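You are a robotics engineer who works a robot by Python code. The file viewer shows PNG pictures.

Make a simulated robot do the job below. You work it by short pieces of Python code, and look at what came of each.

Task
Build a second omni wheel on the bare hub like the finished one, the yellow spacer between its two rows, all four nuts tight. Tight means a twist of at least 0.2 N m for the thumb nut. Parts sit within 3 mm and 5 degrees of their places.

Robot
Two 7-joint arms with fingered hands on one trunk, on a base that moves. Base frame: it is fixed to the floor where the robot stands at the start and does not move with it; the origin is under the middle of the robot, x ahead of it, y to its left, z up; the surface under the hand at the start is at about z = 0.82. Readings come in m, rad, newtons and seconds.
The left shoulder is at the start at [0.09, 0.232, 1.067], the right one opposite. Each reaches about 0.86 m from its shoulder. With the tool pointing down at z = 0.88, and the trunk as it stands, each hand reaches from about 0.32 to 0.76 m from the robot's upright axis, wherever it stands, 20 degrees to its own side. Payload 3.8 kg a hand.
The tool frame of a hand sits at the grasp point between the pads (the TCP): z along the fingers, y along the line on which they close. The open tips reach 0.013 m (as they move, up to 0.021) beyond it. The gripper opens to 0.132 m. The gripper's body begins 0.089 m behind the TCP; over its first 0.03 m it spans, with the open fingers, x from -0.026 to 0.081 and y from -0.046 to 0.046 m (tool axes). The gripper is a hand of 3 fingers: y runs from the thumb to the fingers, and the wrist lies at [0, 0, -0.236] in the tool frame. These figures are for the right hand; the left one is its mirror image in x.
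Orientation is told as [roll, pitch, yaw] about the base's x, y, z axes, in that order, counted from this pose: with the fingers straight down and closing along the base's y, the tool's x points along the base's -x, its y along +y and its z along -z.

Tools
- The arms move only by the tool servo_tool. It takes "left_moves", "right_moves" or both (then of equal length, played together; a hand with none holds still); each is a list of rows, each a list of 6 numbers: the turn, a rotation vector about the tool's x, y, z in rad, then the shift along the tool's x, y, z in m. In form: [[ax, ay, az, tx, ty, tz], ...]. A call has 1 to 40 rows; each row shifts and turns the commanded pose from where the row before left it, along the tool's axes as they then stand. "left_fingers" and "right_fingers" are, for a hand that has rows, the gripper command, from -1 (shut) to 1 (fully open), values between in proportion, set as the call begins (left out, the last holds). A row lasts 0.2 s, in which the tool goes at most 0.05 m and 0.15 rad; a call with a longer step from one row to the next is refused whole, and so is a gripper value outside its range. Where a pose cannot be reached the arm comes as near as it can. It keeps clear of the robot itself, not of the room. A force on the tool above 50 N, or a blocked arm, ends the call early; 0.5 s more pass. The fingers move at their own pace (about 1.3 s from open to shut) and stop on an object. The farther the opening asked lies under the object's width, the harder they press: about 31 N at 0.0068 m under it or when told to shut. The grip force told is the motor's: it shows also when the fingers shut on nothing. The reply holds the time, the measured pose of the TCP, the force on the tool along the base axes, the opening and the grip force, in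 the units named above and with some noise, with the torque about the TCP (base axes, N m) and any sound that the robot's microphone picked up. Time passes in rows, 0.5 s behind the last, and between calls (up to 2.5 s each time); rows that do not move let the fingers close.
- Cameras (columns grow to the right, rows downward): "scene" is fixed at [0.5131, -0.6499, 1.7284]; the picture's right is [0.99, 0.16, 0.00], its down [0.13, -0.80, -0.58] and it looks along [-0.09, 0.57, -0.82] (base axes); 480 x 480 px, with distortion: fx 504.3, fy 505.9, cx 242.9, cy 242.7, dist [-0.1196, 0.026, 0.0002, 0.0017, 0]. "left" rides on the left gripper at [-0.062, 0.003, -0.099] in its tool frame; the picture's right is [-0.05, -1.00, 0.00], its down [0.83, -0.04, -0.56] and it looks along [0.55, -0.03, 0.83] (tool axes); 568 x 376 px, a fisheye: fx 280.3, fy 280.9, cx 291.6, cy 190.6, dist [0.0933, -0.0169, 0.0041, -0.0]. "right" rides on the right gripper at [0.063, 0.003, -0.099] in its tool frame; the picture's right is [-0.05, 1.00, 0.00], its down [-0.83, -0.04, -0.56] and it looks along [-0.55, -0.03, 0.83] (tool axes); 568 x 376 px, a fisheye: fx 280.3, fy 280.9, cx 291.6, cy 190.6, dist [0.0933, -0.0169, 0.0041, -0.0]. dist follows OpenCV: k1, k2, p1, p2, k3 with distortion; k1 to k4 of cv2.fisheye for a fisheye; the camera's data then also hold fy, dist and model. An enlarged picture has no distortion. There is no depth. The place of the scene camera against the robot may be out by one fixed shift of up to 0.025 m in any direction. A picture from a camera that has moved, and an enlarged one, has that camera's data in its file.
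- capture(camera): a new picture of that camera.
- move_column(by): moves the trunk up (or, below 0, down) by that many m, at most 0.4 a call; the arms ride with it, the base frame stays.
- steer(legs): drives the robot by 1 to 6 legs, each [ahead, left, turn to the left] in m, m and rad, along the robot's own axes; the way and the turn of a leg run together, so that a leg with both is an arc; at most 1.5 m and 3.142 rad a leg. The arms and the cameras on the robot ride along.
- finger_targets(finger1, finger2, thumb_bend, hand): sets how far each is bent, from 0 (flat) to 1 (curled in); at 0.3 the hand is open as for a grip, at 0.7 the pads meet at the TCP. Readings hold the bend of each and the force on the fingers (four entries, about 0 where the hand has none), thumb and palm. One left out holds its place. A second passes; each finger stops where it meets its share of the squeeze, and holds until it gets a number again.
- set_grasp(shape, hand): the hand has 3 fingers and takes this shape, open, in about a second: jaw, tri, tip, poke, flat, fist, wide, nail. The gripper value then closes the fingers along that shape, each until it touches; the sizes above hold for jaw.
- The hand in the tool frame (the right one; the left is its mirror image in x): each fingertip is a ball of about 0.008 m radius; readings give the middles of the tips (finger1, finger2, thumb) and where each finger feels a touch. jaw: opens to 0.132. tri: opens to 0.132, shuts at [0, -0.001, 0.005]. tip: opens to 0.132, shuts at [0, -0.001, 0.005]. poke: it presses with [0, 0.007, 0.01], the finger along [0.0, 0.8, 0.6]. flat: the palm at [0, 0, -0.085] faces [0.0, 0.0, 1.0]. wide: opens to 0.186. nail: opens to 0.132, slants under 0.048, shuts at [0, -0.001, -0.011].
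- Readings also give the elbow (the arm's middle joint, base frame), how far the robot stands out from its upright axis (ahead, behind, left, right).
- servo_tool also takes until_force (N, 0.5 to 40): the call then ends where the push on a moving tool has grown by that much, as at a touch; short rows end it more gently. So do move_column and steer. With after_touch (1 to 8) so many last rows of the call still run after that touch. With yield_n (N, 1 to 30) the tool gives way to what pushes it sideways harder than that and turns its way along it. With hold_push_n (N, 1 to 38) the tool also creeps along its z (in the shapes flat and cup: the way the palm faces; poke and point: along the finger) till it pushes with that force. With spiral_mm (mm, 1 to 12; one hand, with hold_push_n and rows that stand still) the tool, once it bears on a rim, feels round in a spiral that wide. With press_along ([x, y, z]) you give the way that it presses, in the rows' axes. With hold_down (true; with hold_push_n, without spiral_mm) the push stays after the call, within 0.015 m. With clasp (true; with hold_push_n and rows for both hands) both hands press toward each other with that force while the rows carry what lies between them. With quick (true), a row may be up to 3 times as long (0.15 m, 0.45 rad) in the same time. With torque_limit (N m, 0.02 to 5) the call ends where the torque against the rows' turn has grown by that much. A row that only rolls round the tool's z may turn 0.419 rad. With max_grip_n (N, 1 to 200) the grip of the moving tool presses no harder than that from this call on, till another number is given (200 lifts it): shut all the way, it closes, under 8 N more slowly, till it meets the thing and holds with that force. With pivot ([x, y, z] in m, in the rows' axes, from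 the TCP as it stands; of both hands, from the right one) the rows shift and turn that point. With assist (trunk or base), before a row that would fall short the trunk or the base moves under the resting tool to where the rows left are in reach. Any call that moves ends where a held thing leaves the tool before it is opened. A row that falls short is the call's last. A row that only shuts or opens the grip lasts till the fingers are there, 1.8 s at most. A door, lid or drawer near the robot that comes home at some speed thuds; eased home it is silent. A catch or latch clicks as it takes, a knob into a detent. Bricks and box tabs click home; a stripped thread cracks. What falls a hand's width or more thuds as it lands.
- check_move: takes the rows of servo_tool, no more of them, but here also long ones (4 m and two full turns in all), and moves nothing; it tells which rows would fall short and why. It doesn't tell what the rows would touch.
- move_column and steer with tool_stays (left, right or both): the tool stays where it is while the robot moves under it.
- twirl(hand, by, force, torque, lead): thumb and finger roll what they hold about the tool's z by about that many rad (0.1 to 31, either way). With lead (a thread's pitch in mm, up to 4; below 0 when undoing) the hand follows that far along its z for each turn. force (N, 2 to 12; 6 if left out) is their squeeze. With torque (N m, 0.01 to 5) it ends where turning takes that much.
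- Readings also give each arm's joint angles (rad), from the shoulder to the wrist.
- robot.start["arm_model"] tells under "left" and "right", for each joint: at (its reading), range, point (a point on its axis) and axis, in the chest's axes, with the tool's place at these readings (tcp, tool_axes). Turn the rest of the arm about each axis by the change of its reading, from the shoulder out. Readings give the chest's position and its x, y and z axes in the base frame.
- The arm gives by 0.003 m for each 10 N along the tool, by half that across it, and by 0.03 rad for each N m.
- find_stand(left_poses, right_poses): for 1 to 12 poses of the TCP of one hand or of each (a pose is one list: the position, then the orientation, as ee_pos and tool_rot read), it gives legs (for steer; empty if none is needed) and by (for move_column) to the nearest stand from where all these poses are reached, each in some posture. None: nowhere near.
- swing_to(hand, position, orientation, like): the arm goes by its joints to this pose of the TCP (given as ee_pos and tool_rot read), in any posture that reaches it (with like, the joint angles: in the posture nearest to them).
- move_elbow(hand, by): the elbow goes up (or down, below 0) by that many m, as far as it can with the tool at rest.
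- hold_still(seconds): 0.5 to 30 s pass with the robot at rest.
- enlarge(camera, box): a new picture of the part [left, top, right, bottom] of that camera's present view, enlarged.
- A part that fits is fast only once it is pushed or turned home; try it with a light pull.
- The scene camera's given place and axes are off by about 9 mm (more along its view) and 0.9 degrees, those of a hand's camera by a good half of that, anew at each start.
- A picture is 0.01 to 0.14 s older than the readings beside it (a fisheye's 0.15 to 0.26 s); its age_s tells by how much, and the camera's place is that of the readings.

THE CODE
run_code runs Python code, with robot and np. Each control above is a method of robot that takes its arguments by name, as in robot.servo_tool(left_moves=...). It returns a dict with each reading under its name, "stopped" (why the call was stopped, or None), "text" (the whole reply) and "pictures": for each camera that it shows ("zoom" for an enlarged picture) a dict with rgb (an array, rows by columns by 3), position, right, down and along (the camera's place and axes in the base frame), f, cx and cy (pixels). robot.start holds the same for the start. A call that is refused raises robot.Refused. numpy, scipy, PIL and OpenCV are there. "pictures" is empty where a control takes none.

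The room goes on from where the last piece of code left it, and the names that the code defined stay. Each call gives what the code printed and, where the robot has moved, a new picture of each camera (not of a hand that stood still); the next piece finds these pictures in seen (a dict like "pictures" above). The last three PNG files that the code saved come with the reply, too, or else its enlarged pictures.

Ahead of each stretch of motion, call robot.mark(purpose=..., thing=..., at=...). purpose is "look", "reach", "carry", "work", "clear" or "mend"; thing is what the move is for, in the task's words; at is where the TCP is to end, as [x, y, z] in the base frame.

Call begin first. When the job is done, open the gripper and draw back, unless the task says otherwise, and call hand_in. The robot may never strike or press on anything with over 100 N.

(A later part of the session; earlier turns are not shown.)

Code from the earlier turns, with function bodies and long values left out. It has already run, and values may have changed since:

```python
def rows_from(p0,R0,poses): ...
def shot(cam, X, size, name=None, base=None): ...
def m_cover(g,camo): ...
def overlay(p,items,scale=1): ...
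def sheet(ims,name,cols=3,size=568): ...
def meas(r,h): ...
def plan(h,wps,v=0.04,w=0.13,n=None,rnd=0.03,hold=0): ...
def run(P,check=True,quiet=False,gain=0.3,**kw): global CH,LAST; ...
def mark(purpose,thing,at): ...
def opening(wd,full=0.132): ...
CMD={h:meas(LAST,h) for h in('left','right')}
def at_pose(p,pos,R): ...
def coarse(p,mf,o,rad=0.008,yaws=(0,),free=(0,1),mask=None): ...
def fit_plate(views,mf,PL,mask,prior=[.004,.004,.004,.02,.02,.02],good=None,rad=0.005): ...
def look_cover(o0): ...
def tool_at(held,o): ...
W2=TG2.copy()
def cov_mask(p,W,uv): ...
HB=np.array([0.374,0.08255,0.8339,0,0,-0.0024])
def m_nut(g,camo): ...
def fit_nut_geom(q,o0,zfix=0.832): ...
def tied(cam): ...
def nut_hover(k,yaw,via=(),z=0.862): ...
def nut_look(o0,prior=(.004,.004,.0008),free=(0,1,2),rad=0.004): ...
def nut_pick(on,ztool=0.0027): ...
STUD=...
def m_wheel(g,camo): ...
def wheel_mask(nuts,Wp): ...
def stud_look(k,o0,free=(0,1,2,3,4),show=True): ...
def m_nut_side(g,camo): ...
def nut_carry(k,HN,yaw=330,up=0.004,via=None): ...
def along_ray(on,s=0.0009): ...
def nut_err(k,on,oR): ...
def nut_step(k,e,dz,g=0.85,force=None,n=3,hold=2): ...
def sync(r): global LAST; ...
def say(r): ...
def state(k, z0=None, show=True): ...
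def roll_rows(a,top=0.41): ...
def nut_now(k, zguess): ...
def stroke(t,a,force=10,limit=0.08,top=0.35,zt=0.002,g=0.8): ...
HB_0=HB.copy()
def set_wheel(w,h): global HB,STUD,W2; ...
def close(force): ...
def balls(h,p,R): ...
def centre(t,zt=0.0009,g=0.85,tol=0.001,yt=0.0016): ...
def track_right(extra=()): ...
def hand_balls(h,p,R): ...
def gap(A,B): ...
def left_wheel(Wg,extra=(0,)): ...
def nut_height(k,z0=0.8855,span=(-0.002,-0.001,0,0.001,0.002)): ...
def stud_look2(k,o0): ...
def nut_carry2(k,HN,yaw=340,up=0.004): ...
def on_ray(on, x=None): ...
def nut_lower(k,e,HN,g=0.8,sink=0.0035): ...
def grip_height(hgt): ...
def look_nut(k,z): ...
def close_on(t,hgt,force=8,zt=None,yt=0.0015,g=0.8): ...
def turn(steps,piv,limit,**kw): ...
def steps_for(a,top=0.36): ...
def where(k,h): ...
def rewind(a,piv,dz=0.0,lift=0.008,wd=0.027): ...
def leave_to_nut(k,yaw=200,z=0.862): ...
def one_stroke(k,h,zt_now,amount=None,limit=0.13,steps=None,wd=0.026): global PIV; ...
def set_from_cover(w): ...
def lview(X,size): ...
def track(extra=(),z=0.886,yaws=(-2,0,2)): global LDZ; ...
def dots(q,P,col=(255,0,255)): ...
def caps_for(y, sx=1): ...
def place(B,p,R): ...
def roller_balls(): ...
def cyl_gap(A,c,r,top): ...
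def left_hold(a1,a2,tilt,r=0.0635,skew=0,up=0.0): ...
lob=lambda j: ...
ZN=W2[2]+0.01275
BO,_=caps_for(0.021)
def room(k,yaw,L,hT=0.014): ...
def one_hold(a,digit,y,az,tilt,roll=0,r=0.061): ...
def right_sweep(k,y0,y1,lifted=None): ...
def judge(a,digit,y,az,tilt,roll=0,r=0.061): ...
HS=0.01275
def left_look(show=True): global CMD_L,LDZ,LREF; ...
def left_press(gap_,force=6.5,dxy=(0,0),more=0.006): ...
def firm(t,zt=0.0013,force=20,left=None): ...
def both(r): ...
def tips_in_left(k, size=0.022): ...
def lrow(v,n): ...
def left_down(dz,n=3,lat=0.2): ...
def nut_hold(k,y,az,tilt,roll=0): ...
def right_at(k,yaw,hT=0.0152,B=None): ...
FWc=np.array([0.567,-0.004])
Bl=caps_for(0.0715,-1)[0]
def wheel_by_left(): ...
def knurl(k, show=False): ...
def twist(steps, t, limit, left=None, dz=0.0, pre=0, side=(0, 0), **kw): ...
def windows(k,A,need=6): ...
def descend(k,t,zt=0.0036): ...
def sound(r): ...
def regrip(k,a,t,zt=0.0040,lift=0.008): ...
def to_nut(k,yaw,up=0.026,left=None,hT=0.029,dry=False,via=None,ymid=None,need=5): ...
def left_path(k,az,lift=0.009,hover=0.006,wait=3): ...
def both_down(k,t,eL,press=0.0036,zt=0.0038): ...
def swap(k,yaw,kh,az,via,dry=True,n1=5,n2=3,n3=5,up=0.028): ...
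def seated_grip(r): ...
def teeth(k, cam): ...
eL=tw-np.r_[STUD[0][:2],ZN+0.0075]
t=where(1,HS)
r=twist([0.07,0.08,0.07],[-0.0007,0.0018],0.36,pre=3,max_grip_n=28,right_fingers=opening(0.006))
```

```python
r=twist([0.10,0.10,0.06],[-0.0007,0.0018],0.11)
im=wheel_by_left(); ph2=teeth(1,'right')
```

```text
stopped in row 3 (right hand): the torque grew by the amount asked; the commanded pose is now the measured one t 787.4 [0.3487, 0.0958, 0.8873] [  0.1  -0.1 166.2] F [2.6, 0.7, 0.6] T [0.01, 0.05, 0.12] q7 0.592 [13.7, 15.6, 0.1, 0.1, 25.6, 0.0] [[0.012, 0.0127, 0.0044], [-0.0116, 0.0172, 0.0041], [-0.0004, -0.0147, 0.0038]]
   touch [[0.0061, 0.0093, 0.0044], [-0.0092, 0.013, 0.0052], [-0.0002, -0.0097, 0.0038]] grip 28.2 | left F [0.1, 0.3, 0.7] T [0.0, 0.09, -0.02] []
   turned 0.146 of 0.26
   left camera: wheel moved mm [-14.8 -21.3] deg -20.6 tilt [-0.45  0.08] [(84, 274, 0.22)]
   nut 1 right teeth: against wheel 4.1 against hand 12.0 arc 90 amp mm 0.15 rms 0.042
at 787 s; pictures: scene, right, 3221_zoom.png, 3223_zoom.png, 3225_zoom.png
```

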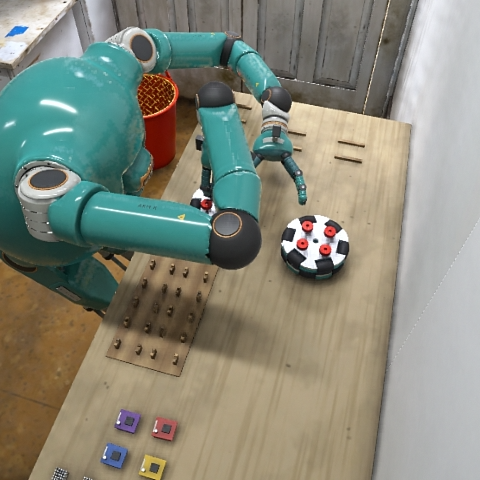

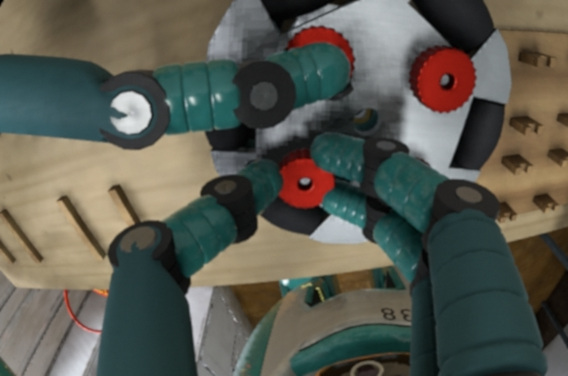

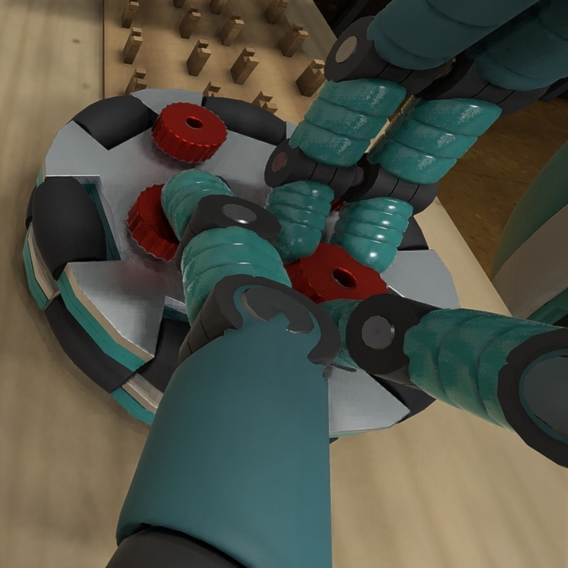

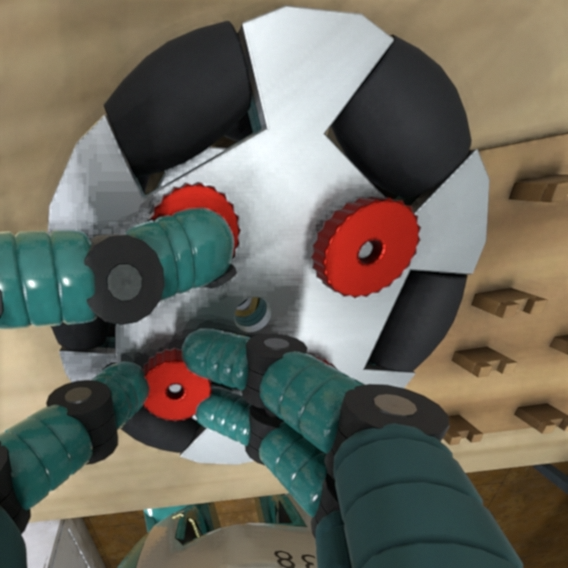

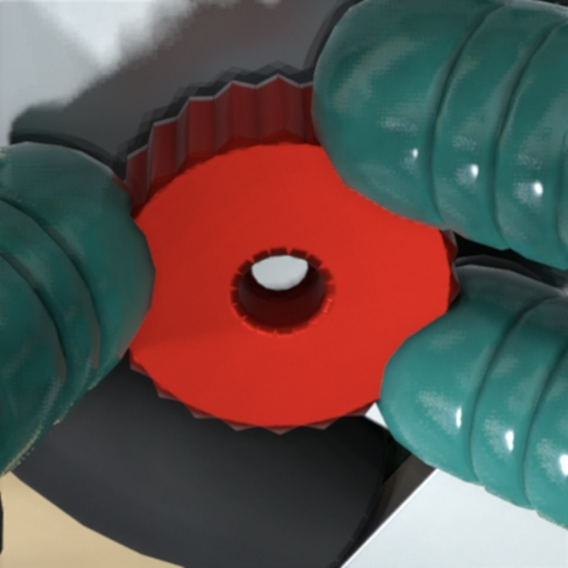

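```python
pR,RR=CMD['right']; pL,RL=CMD['left']
uL=-RL[:,2]*[1,1,0]; uL/=np.linalg.norm(uL)
r1=[(pR,RR)]+plan('right',[(pR+[0,0,0.03],RR),(pR+[0.002,-0.03,0.055],RR)],n=5,rnd=0.012,hold=0)
l1=[(pL,RL)]+plan('left',[(pL+[0,0,0.014],RL),(pL+[0,0,0.024]+0.035*uL,RL)],n=5,rnd=0.008,hold=0)
pRe=np.array([0.40,-0.15,1.03]); pLe=pL+[0,0,0.06]+0.11*uL
r2=plan_from=None
print(len(r1),len(l1),uL,pLe)
print('hands',[round(gap(place(BO,*a),place(Bl,*b))*1000) for a,b in zip(r1,l1)])
print('right to nuts',[round(min(cyl_gap(place(BO,*q_),STUD[j],0.012,ZN).min() for j in range(4))*1000) for q_ in r1])
print('left to nuts',[round(min(cyl_gap(place(Bl,*q_),STUD[j],0.012,ZN).min() for j in range(4))*1000) for q_ in l1],'finished',[round(cyl_gap(place(Bl,*q_),FWc,0.073,0.8765).min()*1000) for q_ in l1])
def line(a,pe,n):
    s=np.sin(np.linspace(0,np.pi/2,n+1)[1:]); return [(a[0]+(pe-a[0])*x,a[1]) for x in s]
r2=line(r1[-1],pRe,9); l2=line(l1[-1],pLe,9)
print(robot.check_move(right_moves=rows_from(pR,RR,r1+r2),left_moves=rows_from(pL,RL,l1+l2))['text'].split('\n')[0])
```

```text
6 6 [-0.0561  0.9984  0.    ] [0.4556 0.1932 0.9521]
hands [16, 16, 15, 17, 19, 24]
right to nuts [-1, 1, 14, 29, 39, 44]
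left to nuts [-1, 4, 14, 19, 26, 30] finished [16, 17, 24, 39, 50, 55]
every row is in reach
at 787 s; pictures: scene
```

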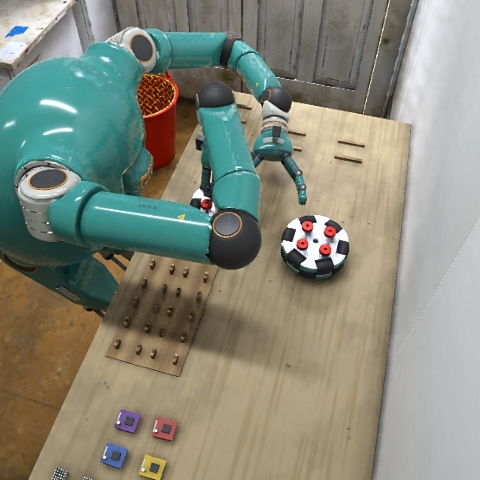

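```python
mark('clear','thumb nut',r1[-1][0])
r=run({'right':[(pR,RR)]+r1,'left':[(pL,RL)]+l1},quiet=True,right_fingers=opening(0.026),max_grip_n=8); sync(r); CMD['left']=meas(r,'left'); both(r)
im1=track_right()
for k in range(4): teeth(k,'right')
a=shot('left',W2[:3]-[0,0,0.02],0.085); b=shot('left',np.r_[FWc[:2],0.852],0.085)
from PIL import Image
Image.fromarray(np.hstack([a['rgb'],b['rgb']])).save('b.png'); sheet([im1],'a.png',1)
```

```text
None t 789.9 [0.3504, 0.0671, 0.9431] [  0.    0.  166.1] F [0.6, -1.0, -0.4] T [0.0, -0.01, -0.04] q7 0.555 [0.0, 0.1, 0.0, 0.1, 0.1, 0.1] [[0.0117, 0.0197, 0.0049], [-0.0132, 0.0209, 0.0057], [0.0004, -0.0219, 0.0043]]
   touch None grip 0.0 | left F [-0.3, 0.2, 0.5] T [-0.01, 0.0, -0.01] []
wheel moved mm [-14.11 -22.88] deg -20.46 z 4.32 [-0.12 -0.  ] [(170, 274, 0.36)]
   nut 0 right teeth: against wheel 12.6 against hand 5.7 arc 150 amp mm 0.25 rms 0.036
   nut 1 right teeth: against wheel 4.3 against hand 12.4 arc 82 amp mm 0.18 rms 0.1
   nut 2 right teeth: against wheel 10.2 against hand 3.3 arc 57 amp mm 0.18 rms 0.094
   nut 3 right teeth: against wheel 2.7 against hand 10.7 arc 150 amp mm 0.25 rms 0.024
at 790 s; pictures: scene, right, left, b.png, a.png
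```

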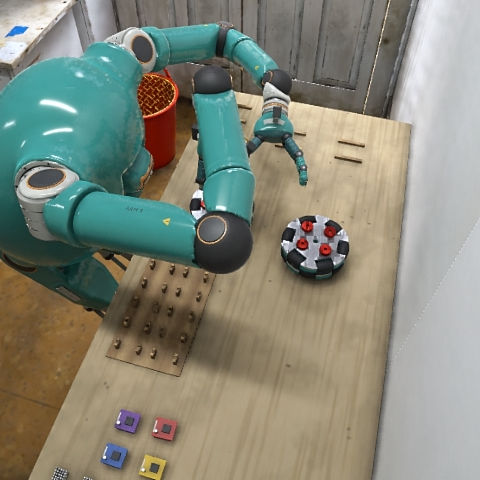

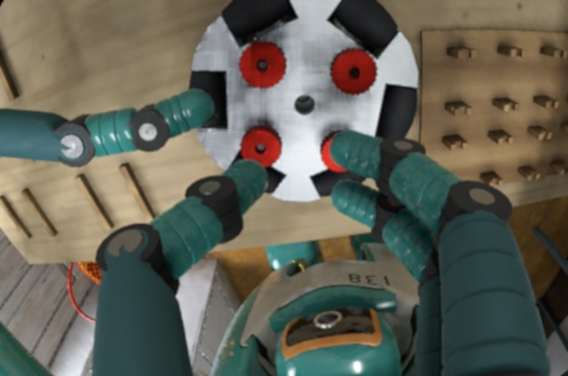

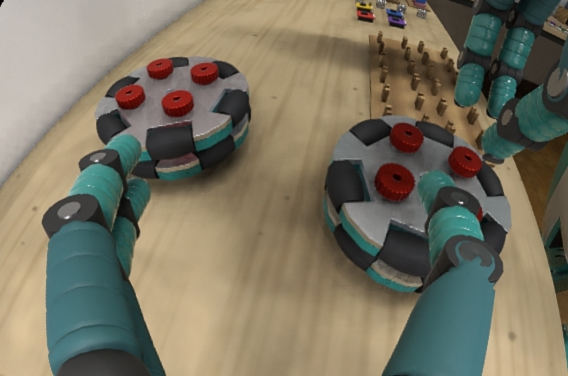

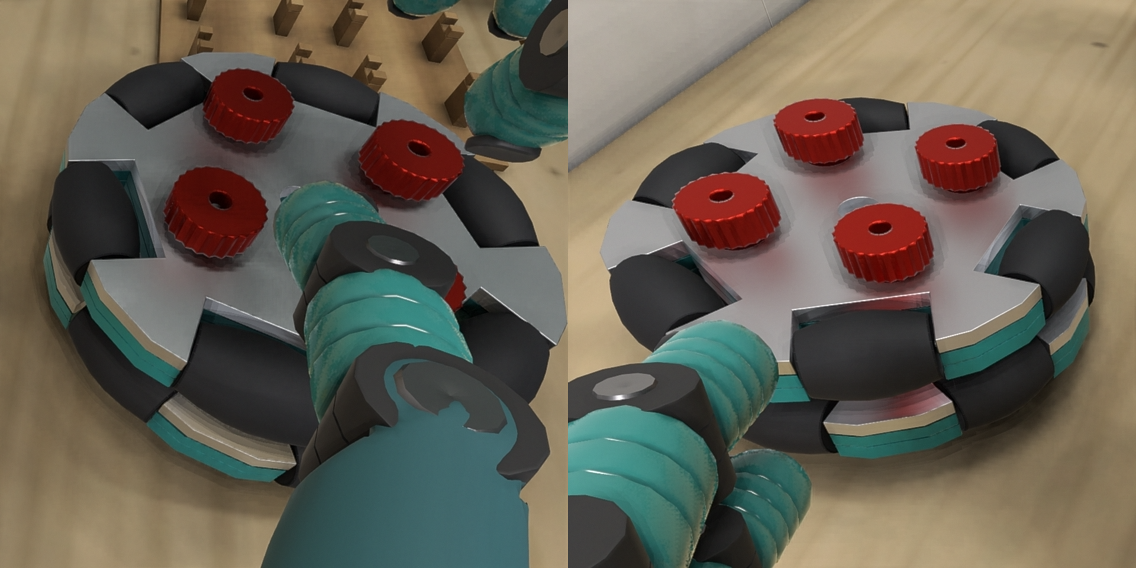

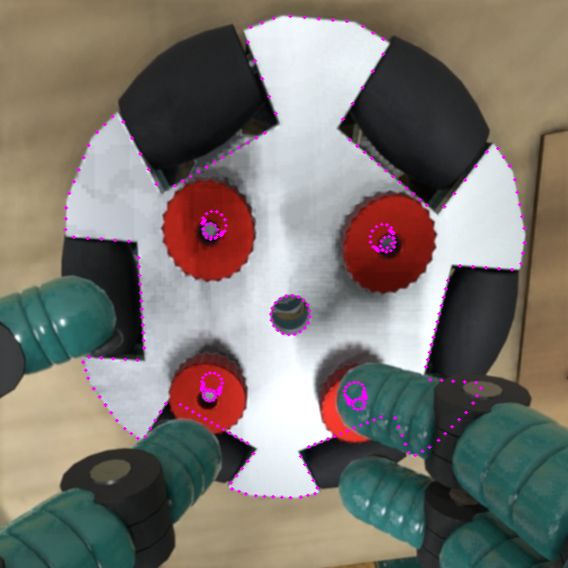

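```python
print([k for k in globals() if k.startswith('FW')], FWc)
nuts=[np.r_[STUD[j][:2],ZN,0,0,0] for j in range(4)]; mk=wheel_mask(nuts,W2)
out=[]
for cam in ('left','right'):
    q=at_pose(shot(cam,W2[:3],0.085),*meas(r,cam)); o,i=fit_plate([q],m_cover,coarse(q,m_cover,W2,0.006,(-2,0,2),mask=mk),mk,prior=[.005]*3+[.02,.02,.05])
    print(cam,np.round(o[:3],4),np.round(np.degrees(o[3:]),2),i); out.append(q)
oc,i=fit_plate(out,m_cover,o,mk,prior=[.005]*3+[.02,.02,.05]); print('both',np.round(oc[:3],4),np.round(np.degrees(oc[3:]),2),i)
q=at_pose(shot('left',np.r_[FWc[:2],0.872],0.085),*meas(r,'left'))
F0=np.r_[FWc[:2],0.8721,0,0,0]; best=None
for yaw in range(0,60,6):
    F0[5]=np.radians(yaw)
    try:
        o,i=fit_plate([q],m_cover,coarse(q,m_cover,F0,0.008,(-2,0,2)),None,prior=[.006]*3+[.02,.02,.05])
        if best is None or i[0][0]>best[1][0][0]: best=(o,i)
    except Exception as e: print(yaw,e)
print('finished',np.round(best[0][:3],4),np.round(np.degrees(best[0][3:]),2),best[1])
sheet([overlay(out[0],[(m_cover,oc)]),overlay(q,[(m_cover,best[0])])],'a.png',2)
```

```text
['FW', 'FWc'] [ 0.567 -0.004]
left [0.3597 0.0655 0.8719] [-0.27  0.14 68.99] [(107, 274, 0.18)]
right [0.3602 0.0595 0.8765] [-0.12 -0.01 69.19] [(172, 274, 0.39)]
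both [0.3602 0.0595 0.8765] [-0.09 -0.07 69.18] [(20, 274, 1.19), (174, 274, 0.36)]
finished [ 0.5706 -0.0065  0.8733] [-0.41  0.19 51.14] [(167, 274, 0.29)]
at 790 s; pictures: a.png
```

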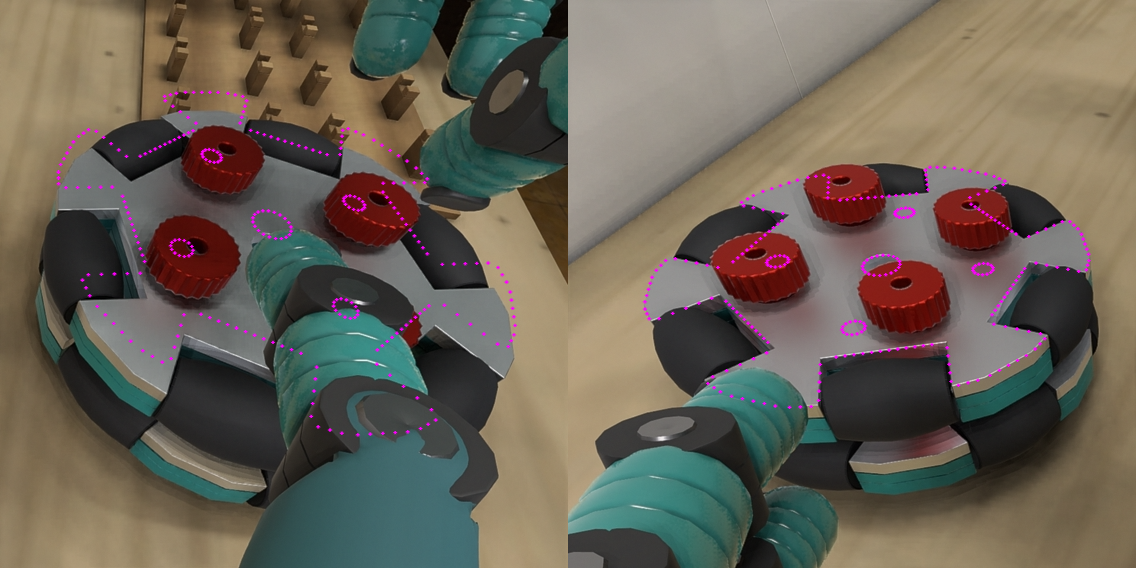

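```python
r2=line(CMD['right'],pRe,9); l2=line(CMD['left'],pLe,9)
print('hands',[round(gap(place(BO,*a),place(Bl,*b))*1000) for a,b in zip(r2,l2)])
mark('clear','omni wheel',pRe)
r=run({'right':r2,'left':l2},quiet=True,right_fingers=1.0); sync(r); CMD['left']=meas(r,'left'); both(r)
print(r['text'])
a=shot('left',W2[:3]-[0,0,0.02],0.085); b=shot('left',np.r_[FWc[:2],0.852],0.085)
Image.fromarray(np.hstack([a['rgb'],b['rgb']])).save('b.png')
a=shot('scene',np.r_[W2[:2],0.855],0.095); b=shot('scene',np.r_[FWc[:2],0.855],0.095)
Image.fromarray(np.hstack([a['rgb'],b['rgb']])).save('c.png')
```

```text
hands [65, 107, 148, 187, 222, 250, 272, 285, 289]
None t 792.0 [0.3996, -0.1517, 1.0291] [  0.   -0.1 166.1] F [0.5, 0.4, 0.6] T [0.01, -0.01, -0.01] q7 -0.124 [0.0, 0.0, 0.0, 0.0, 0.0, 0.1] [[0.012, 0.0738, 0.0051], [-0.0123, 0.0738, 0.0053], [0.0001, -0.0748, 0.0039]]
   touch None grip 0.1 | left F [-0.4, 0.1, 0.9] T [0.0, 0.05, 0.03] []
time: 792.0
left_ee_pos: [0.4575, 0.1941, 0.9529]
left_tool_rot: [-0.03, -1.244, -1.48]
left_contact_force: [-0.4, 0.1, 0.9]
left_wrist_torque: [0.0, 0.05, 0.03]
left_width: 0.127
left_finger_force: 0.1
left_shape: wide
left_bend: [0.31, 0.31, 0.32]
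left_finger forces: [0.0, 0.0, 0.0, 0.1, 0.0, 0.1]
left_fingertips: [[-0.0114, 0.0716, 0.0058], [0.0128, 0.0716, 0.0052], [0.0001, -0.0734, 0.0046]]
left_joint angles: [0.908, 1.349, -0.264, 2.114, -0.824, 0.84, -2.484]
left_elbow: [0.2288, 0.6192, 0.969]
right_ee_pos: [0.3996, -0.1517, 1.0291]
right_tool_rot: [0.0, -0.001, 2.899]
right_contact_force: [0.5, 0.4, 0.6]
right_wrist_torque: [0.01, -0.01, -0.01]
right_width: 0.1314
right_finger_force: 0.1
right_shape: tip
right_bend: [0.3, 0.3, 0.3]
right_finger forces: [0.0, 0.0, 0.0, 0.0, 0.0, 0.1]
right_fingertips: [[0.012, 0.0738, 0.0051], [-0.0123, 0.0738, 0.0053], [0.0001, -0.0748, 0.0039]]
right_joint angles: [2.11, 1.525, -0.916, 2.103, -1.033, 1.906, -0.124]
right_elbow: [0.2775, -0.3996, 1.1539]
left joints allow a turn about the tool's z of: [0.873, -6.283]
right joints allow a turn about the tool's z of: [3.142, -2.793]
trunk travel left (down, up): [-0.35, 0.131]
robot x, y, heading: [0.0127, 0.0913, -0.003]
stands out: [0.524, 0.28, 0.603, 0.559]
chest position: [0.0601, 0.0913, 1.0507]
chest axes: [[0.8744, -0.0028, -0.4852], [0.0032, 1.0, 0.0], [0.4852, -0.0016, 0.8744]]
at 792 s; pictures: scene, right, left, b.png, c.png
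```

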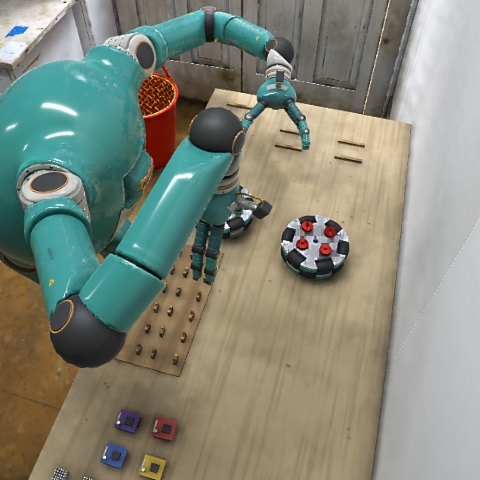

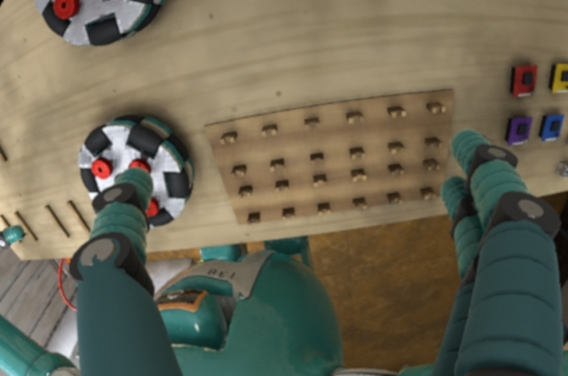

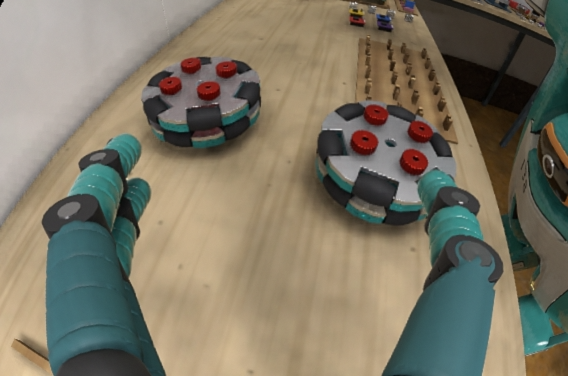

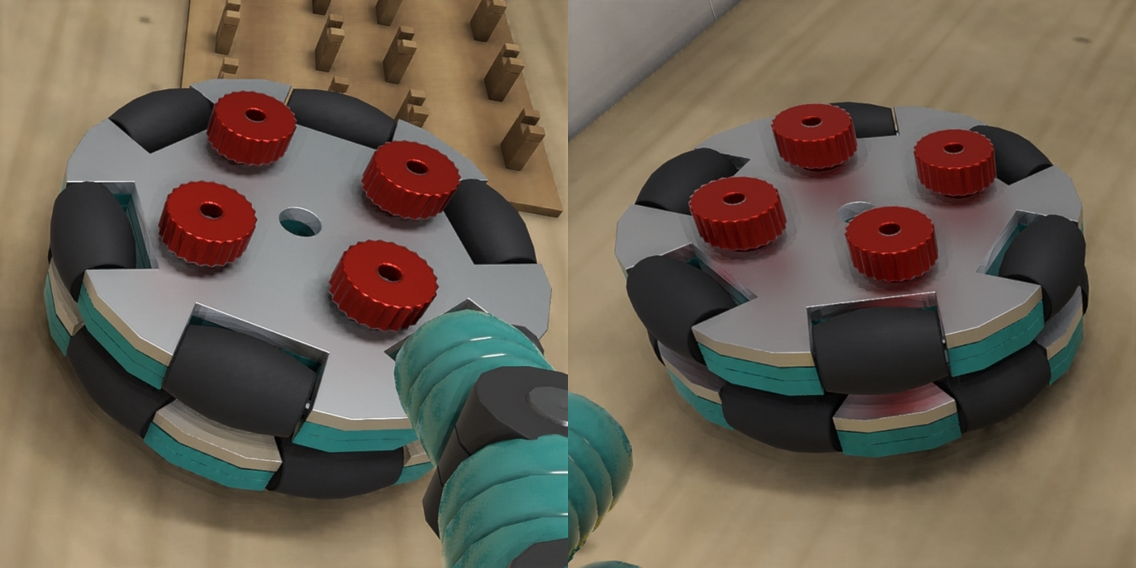

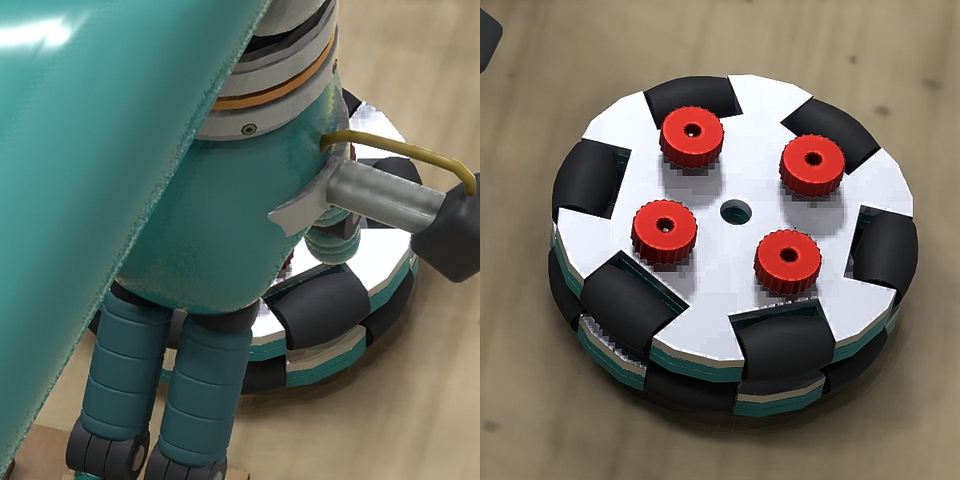

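```python
Cl=meas(r,'left'); res=[]
for name,c,o0 in (('new',W2[:3],np.r_[0.360,0.064,0.872,0,0,W2[5]]),('finished',np.r_[FWc[:2],0.872],best[0])):
    q=at_pose(shot('left',c,0.085),*Cl)
    o,i=fit_plate([q],m_cover,coarse(q,m_cover,o0,0.008,(-2,0,2)),None,prior=[.006]*3+[.02,.02,.05])
    print(name,np.round(o[:3],4),np.round(np.degrees(o[3:]),2),i); res.append(overlay(q,[(m_cover,o)]))
sheet(res,'a.png',2)
print('hub shift mm',np.round((HB-HB_0)[:2]*1000,1),'turn',round(np.degrees((HB-HB_0)[5]),1))
```

```text
new [0.3608 0.0635 0.8709] [-0.1   0.09 69.07] [(203, 274, 0.25)]
finished [ 0.5716 -0.008   0.8721] [-0.18  0.02 51.08] [(162, 274, 0.44)]
hub shift mm [-14.1 -22.9] turn -20.5
at 792 s; pictures: a.png
```

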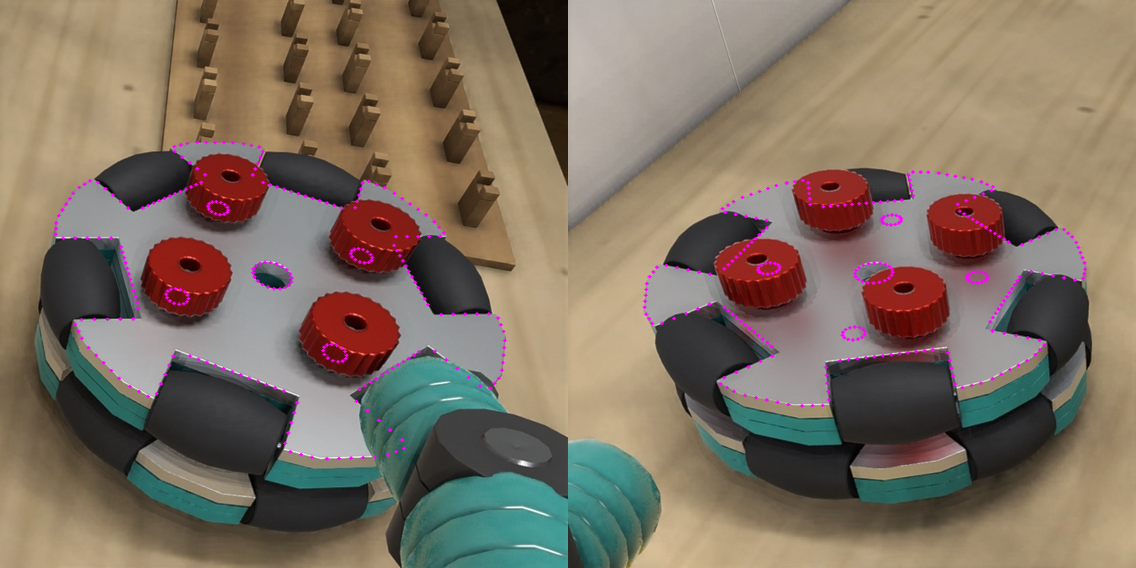

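Request:
hand_in()

```text
Handed in.
```

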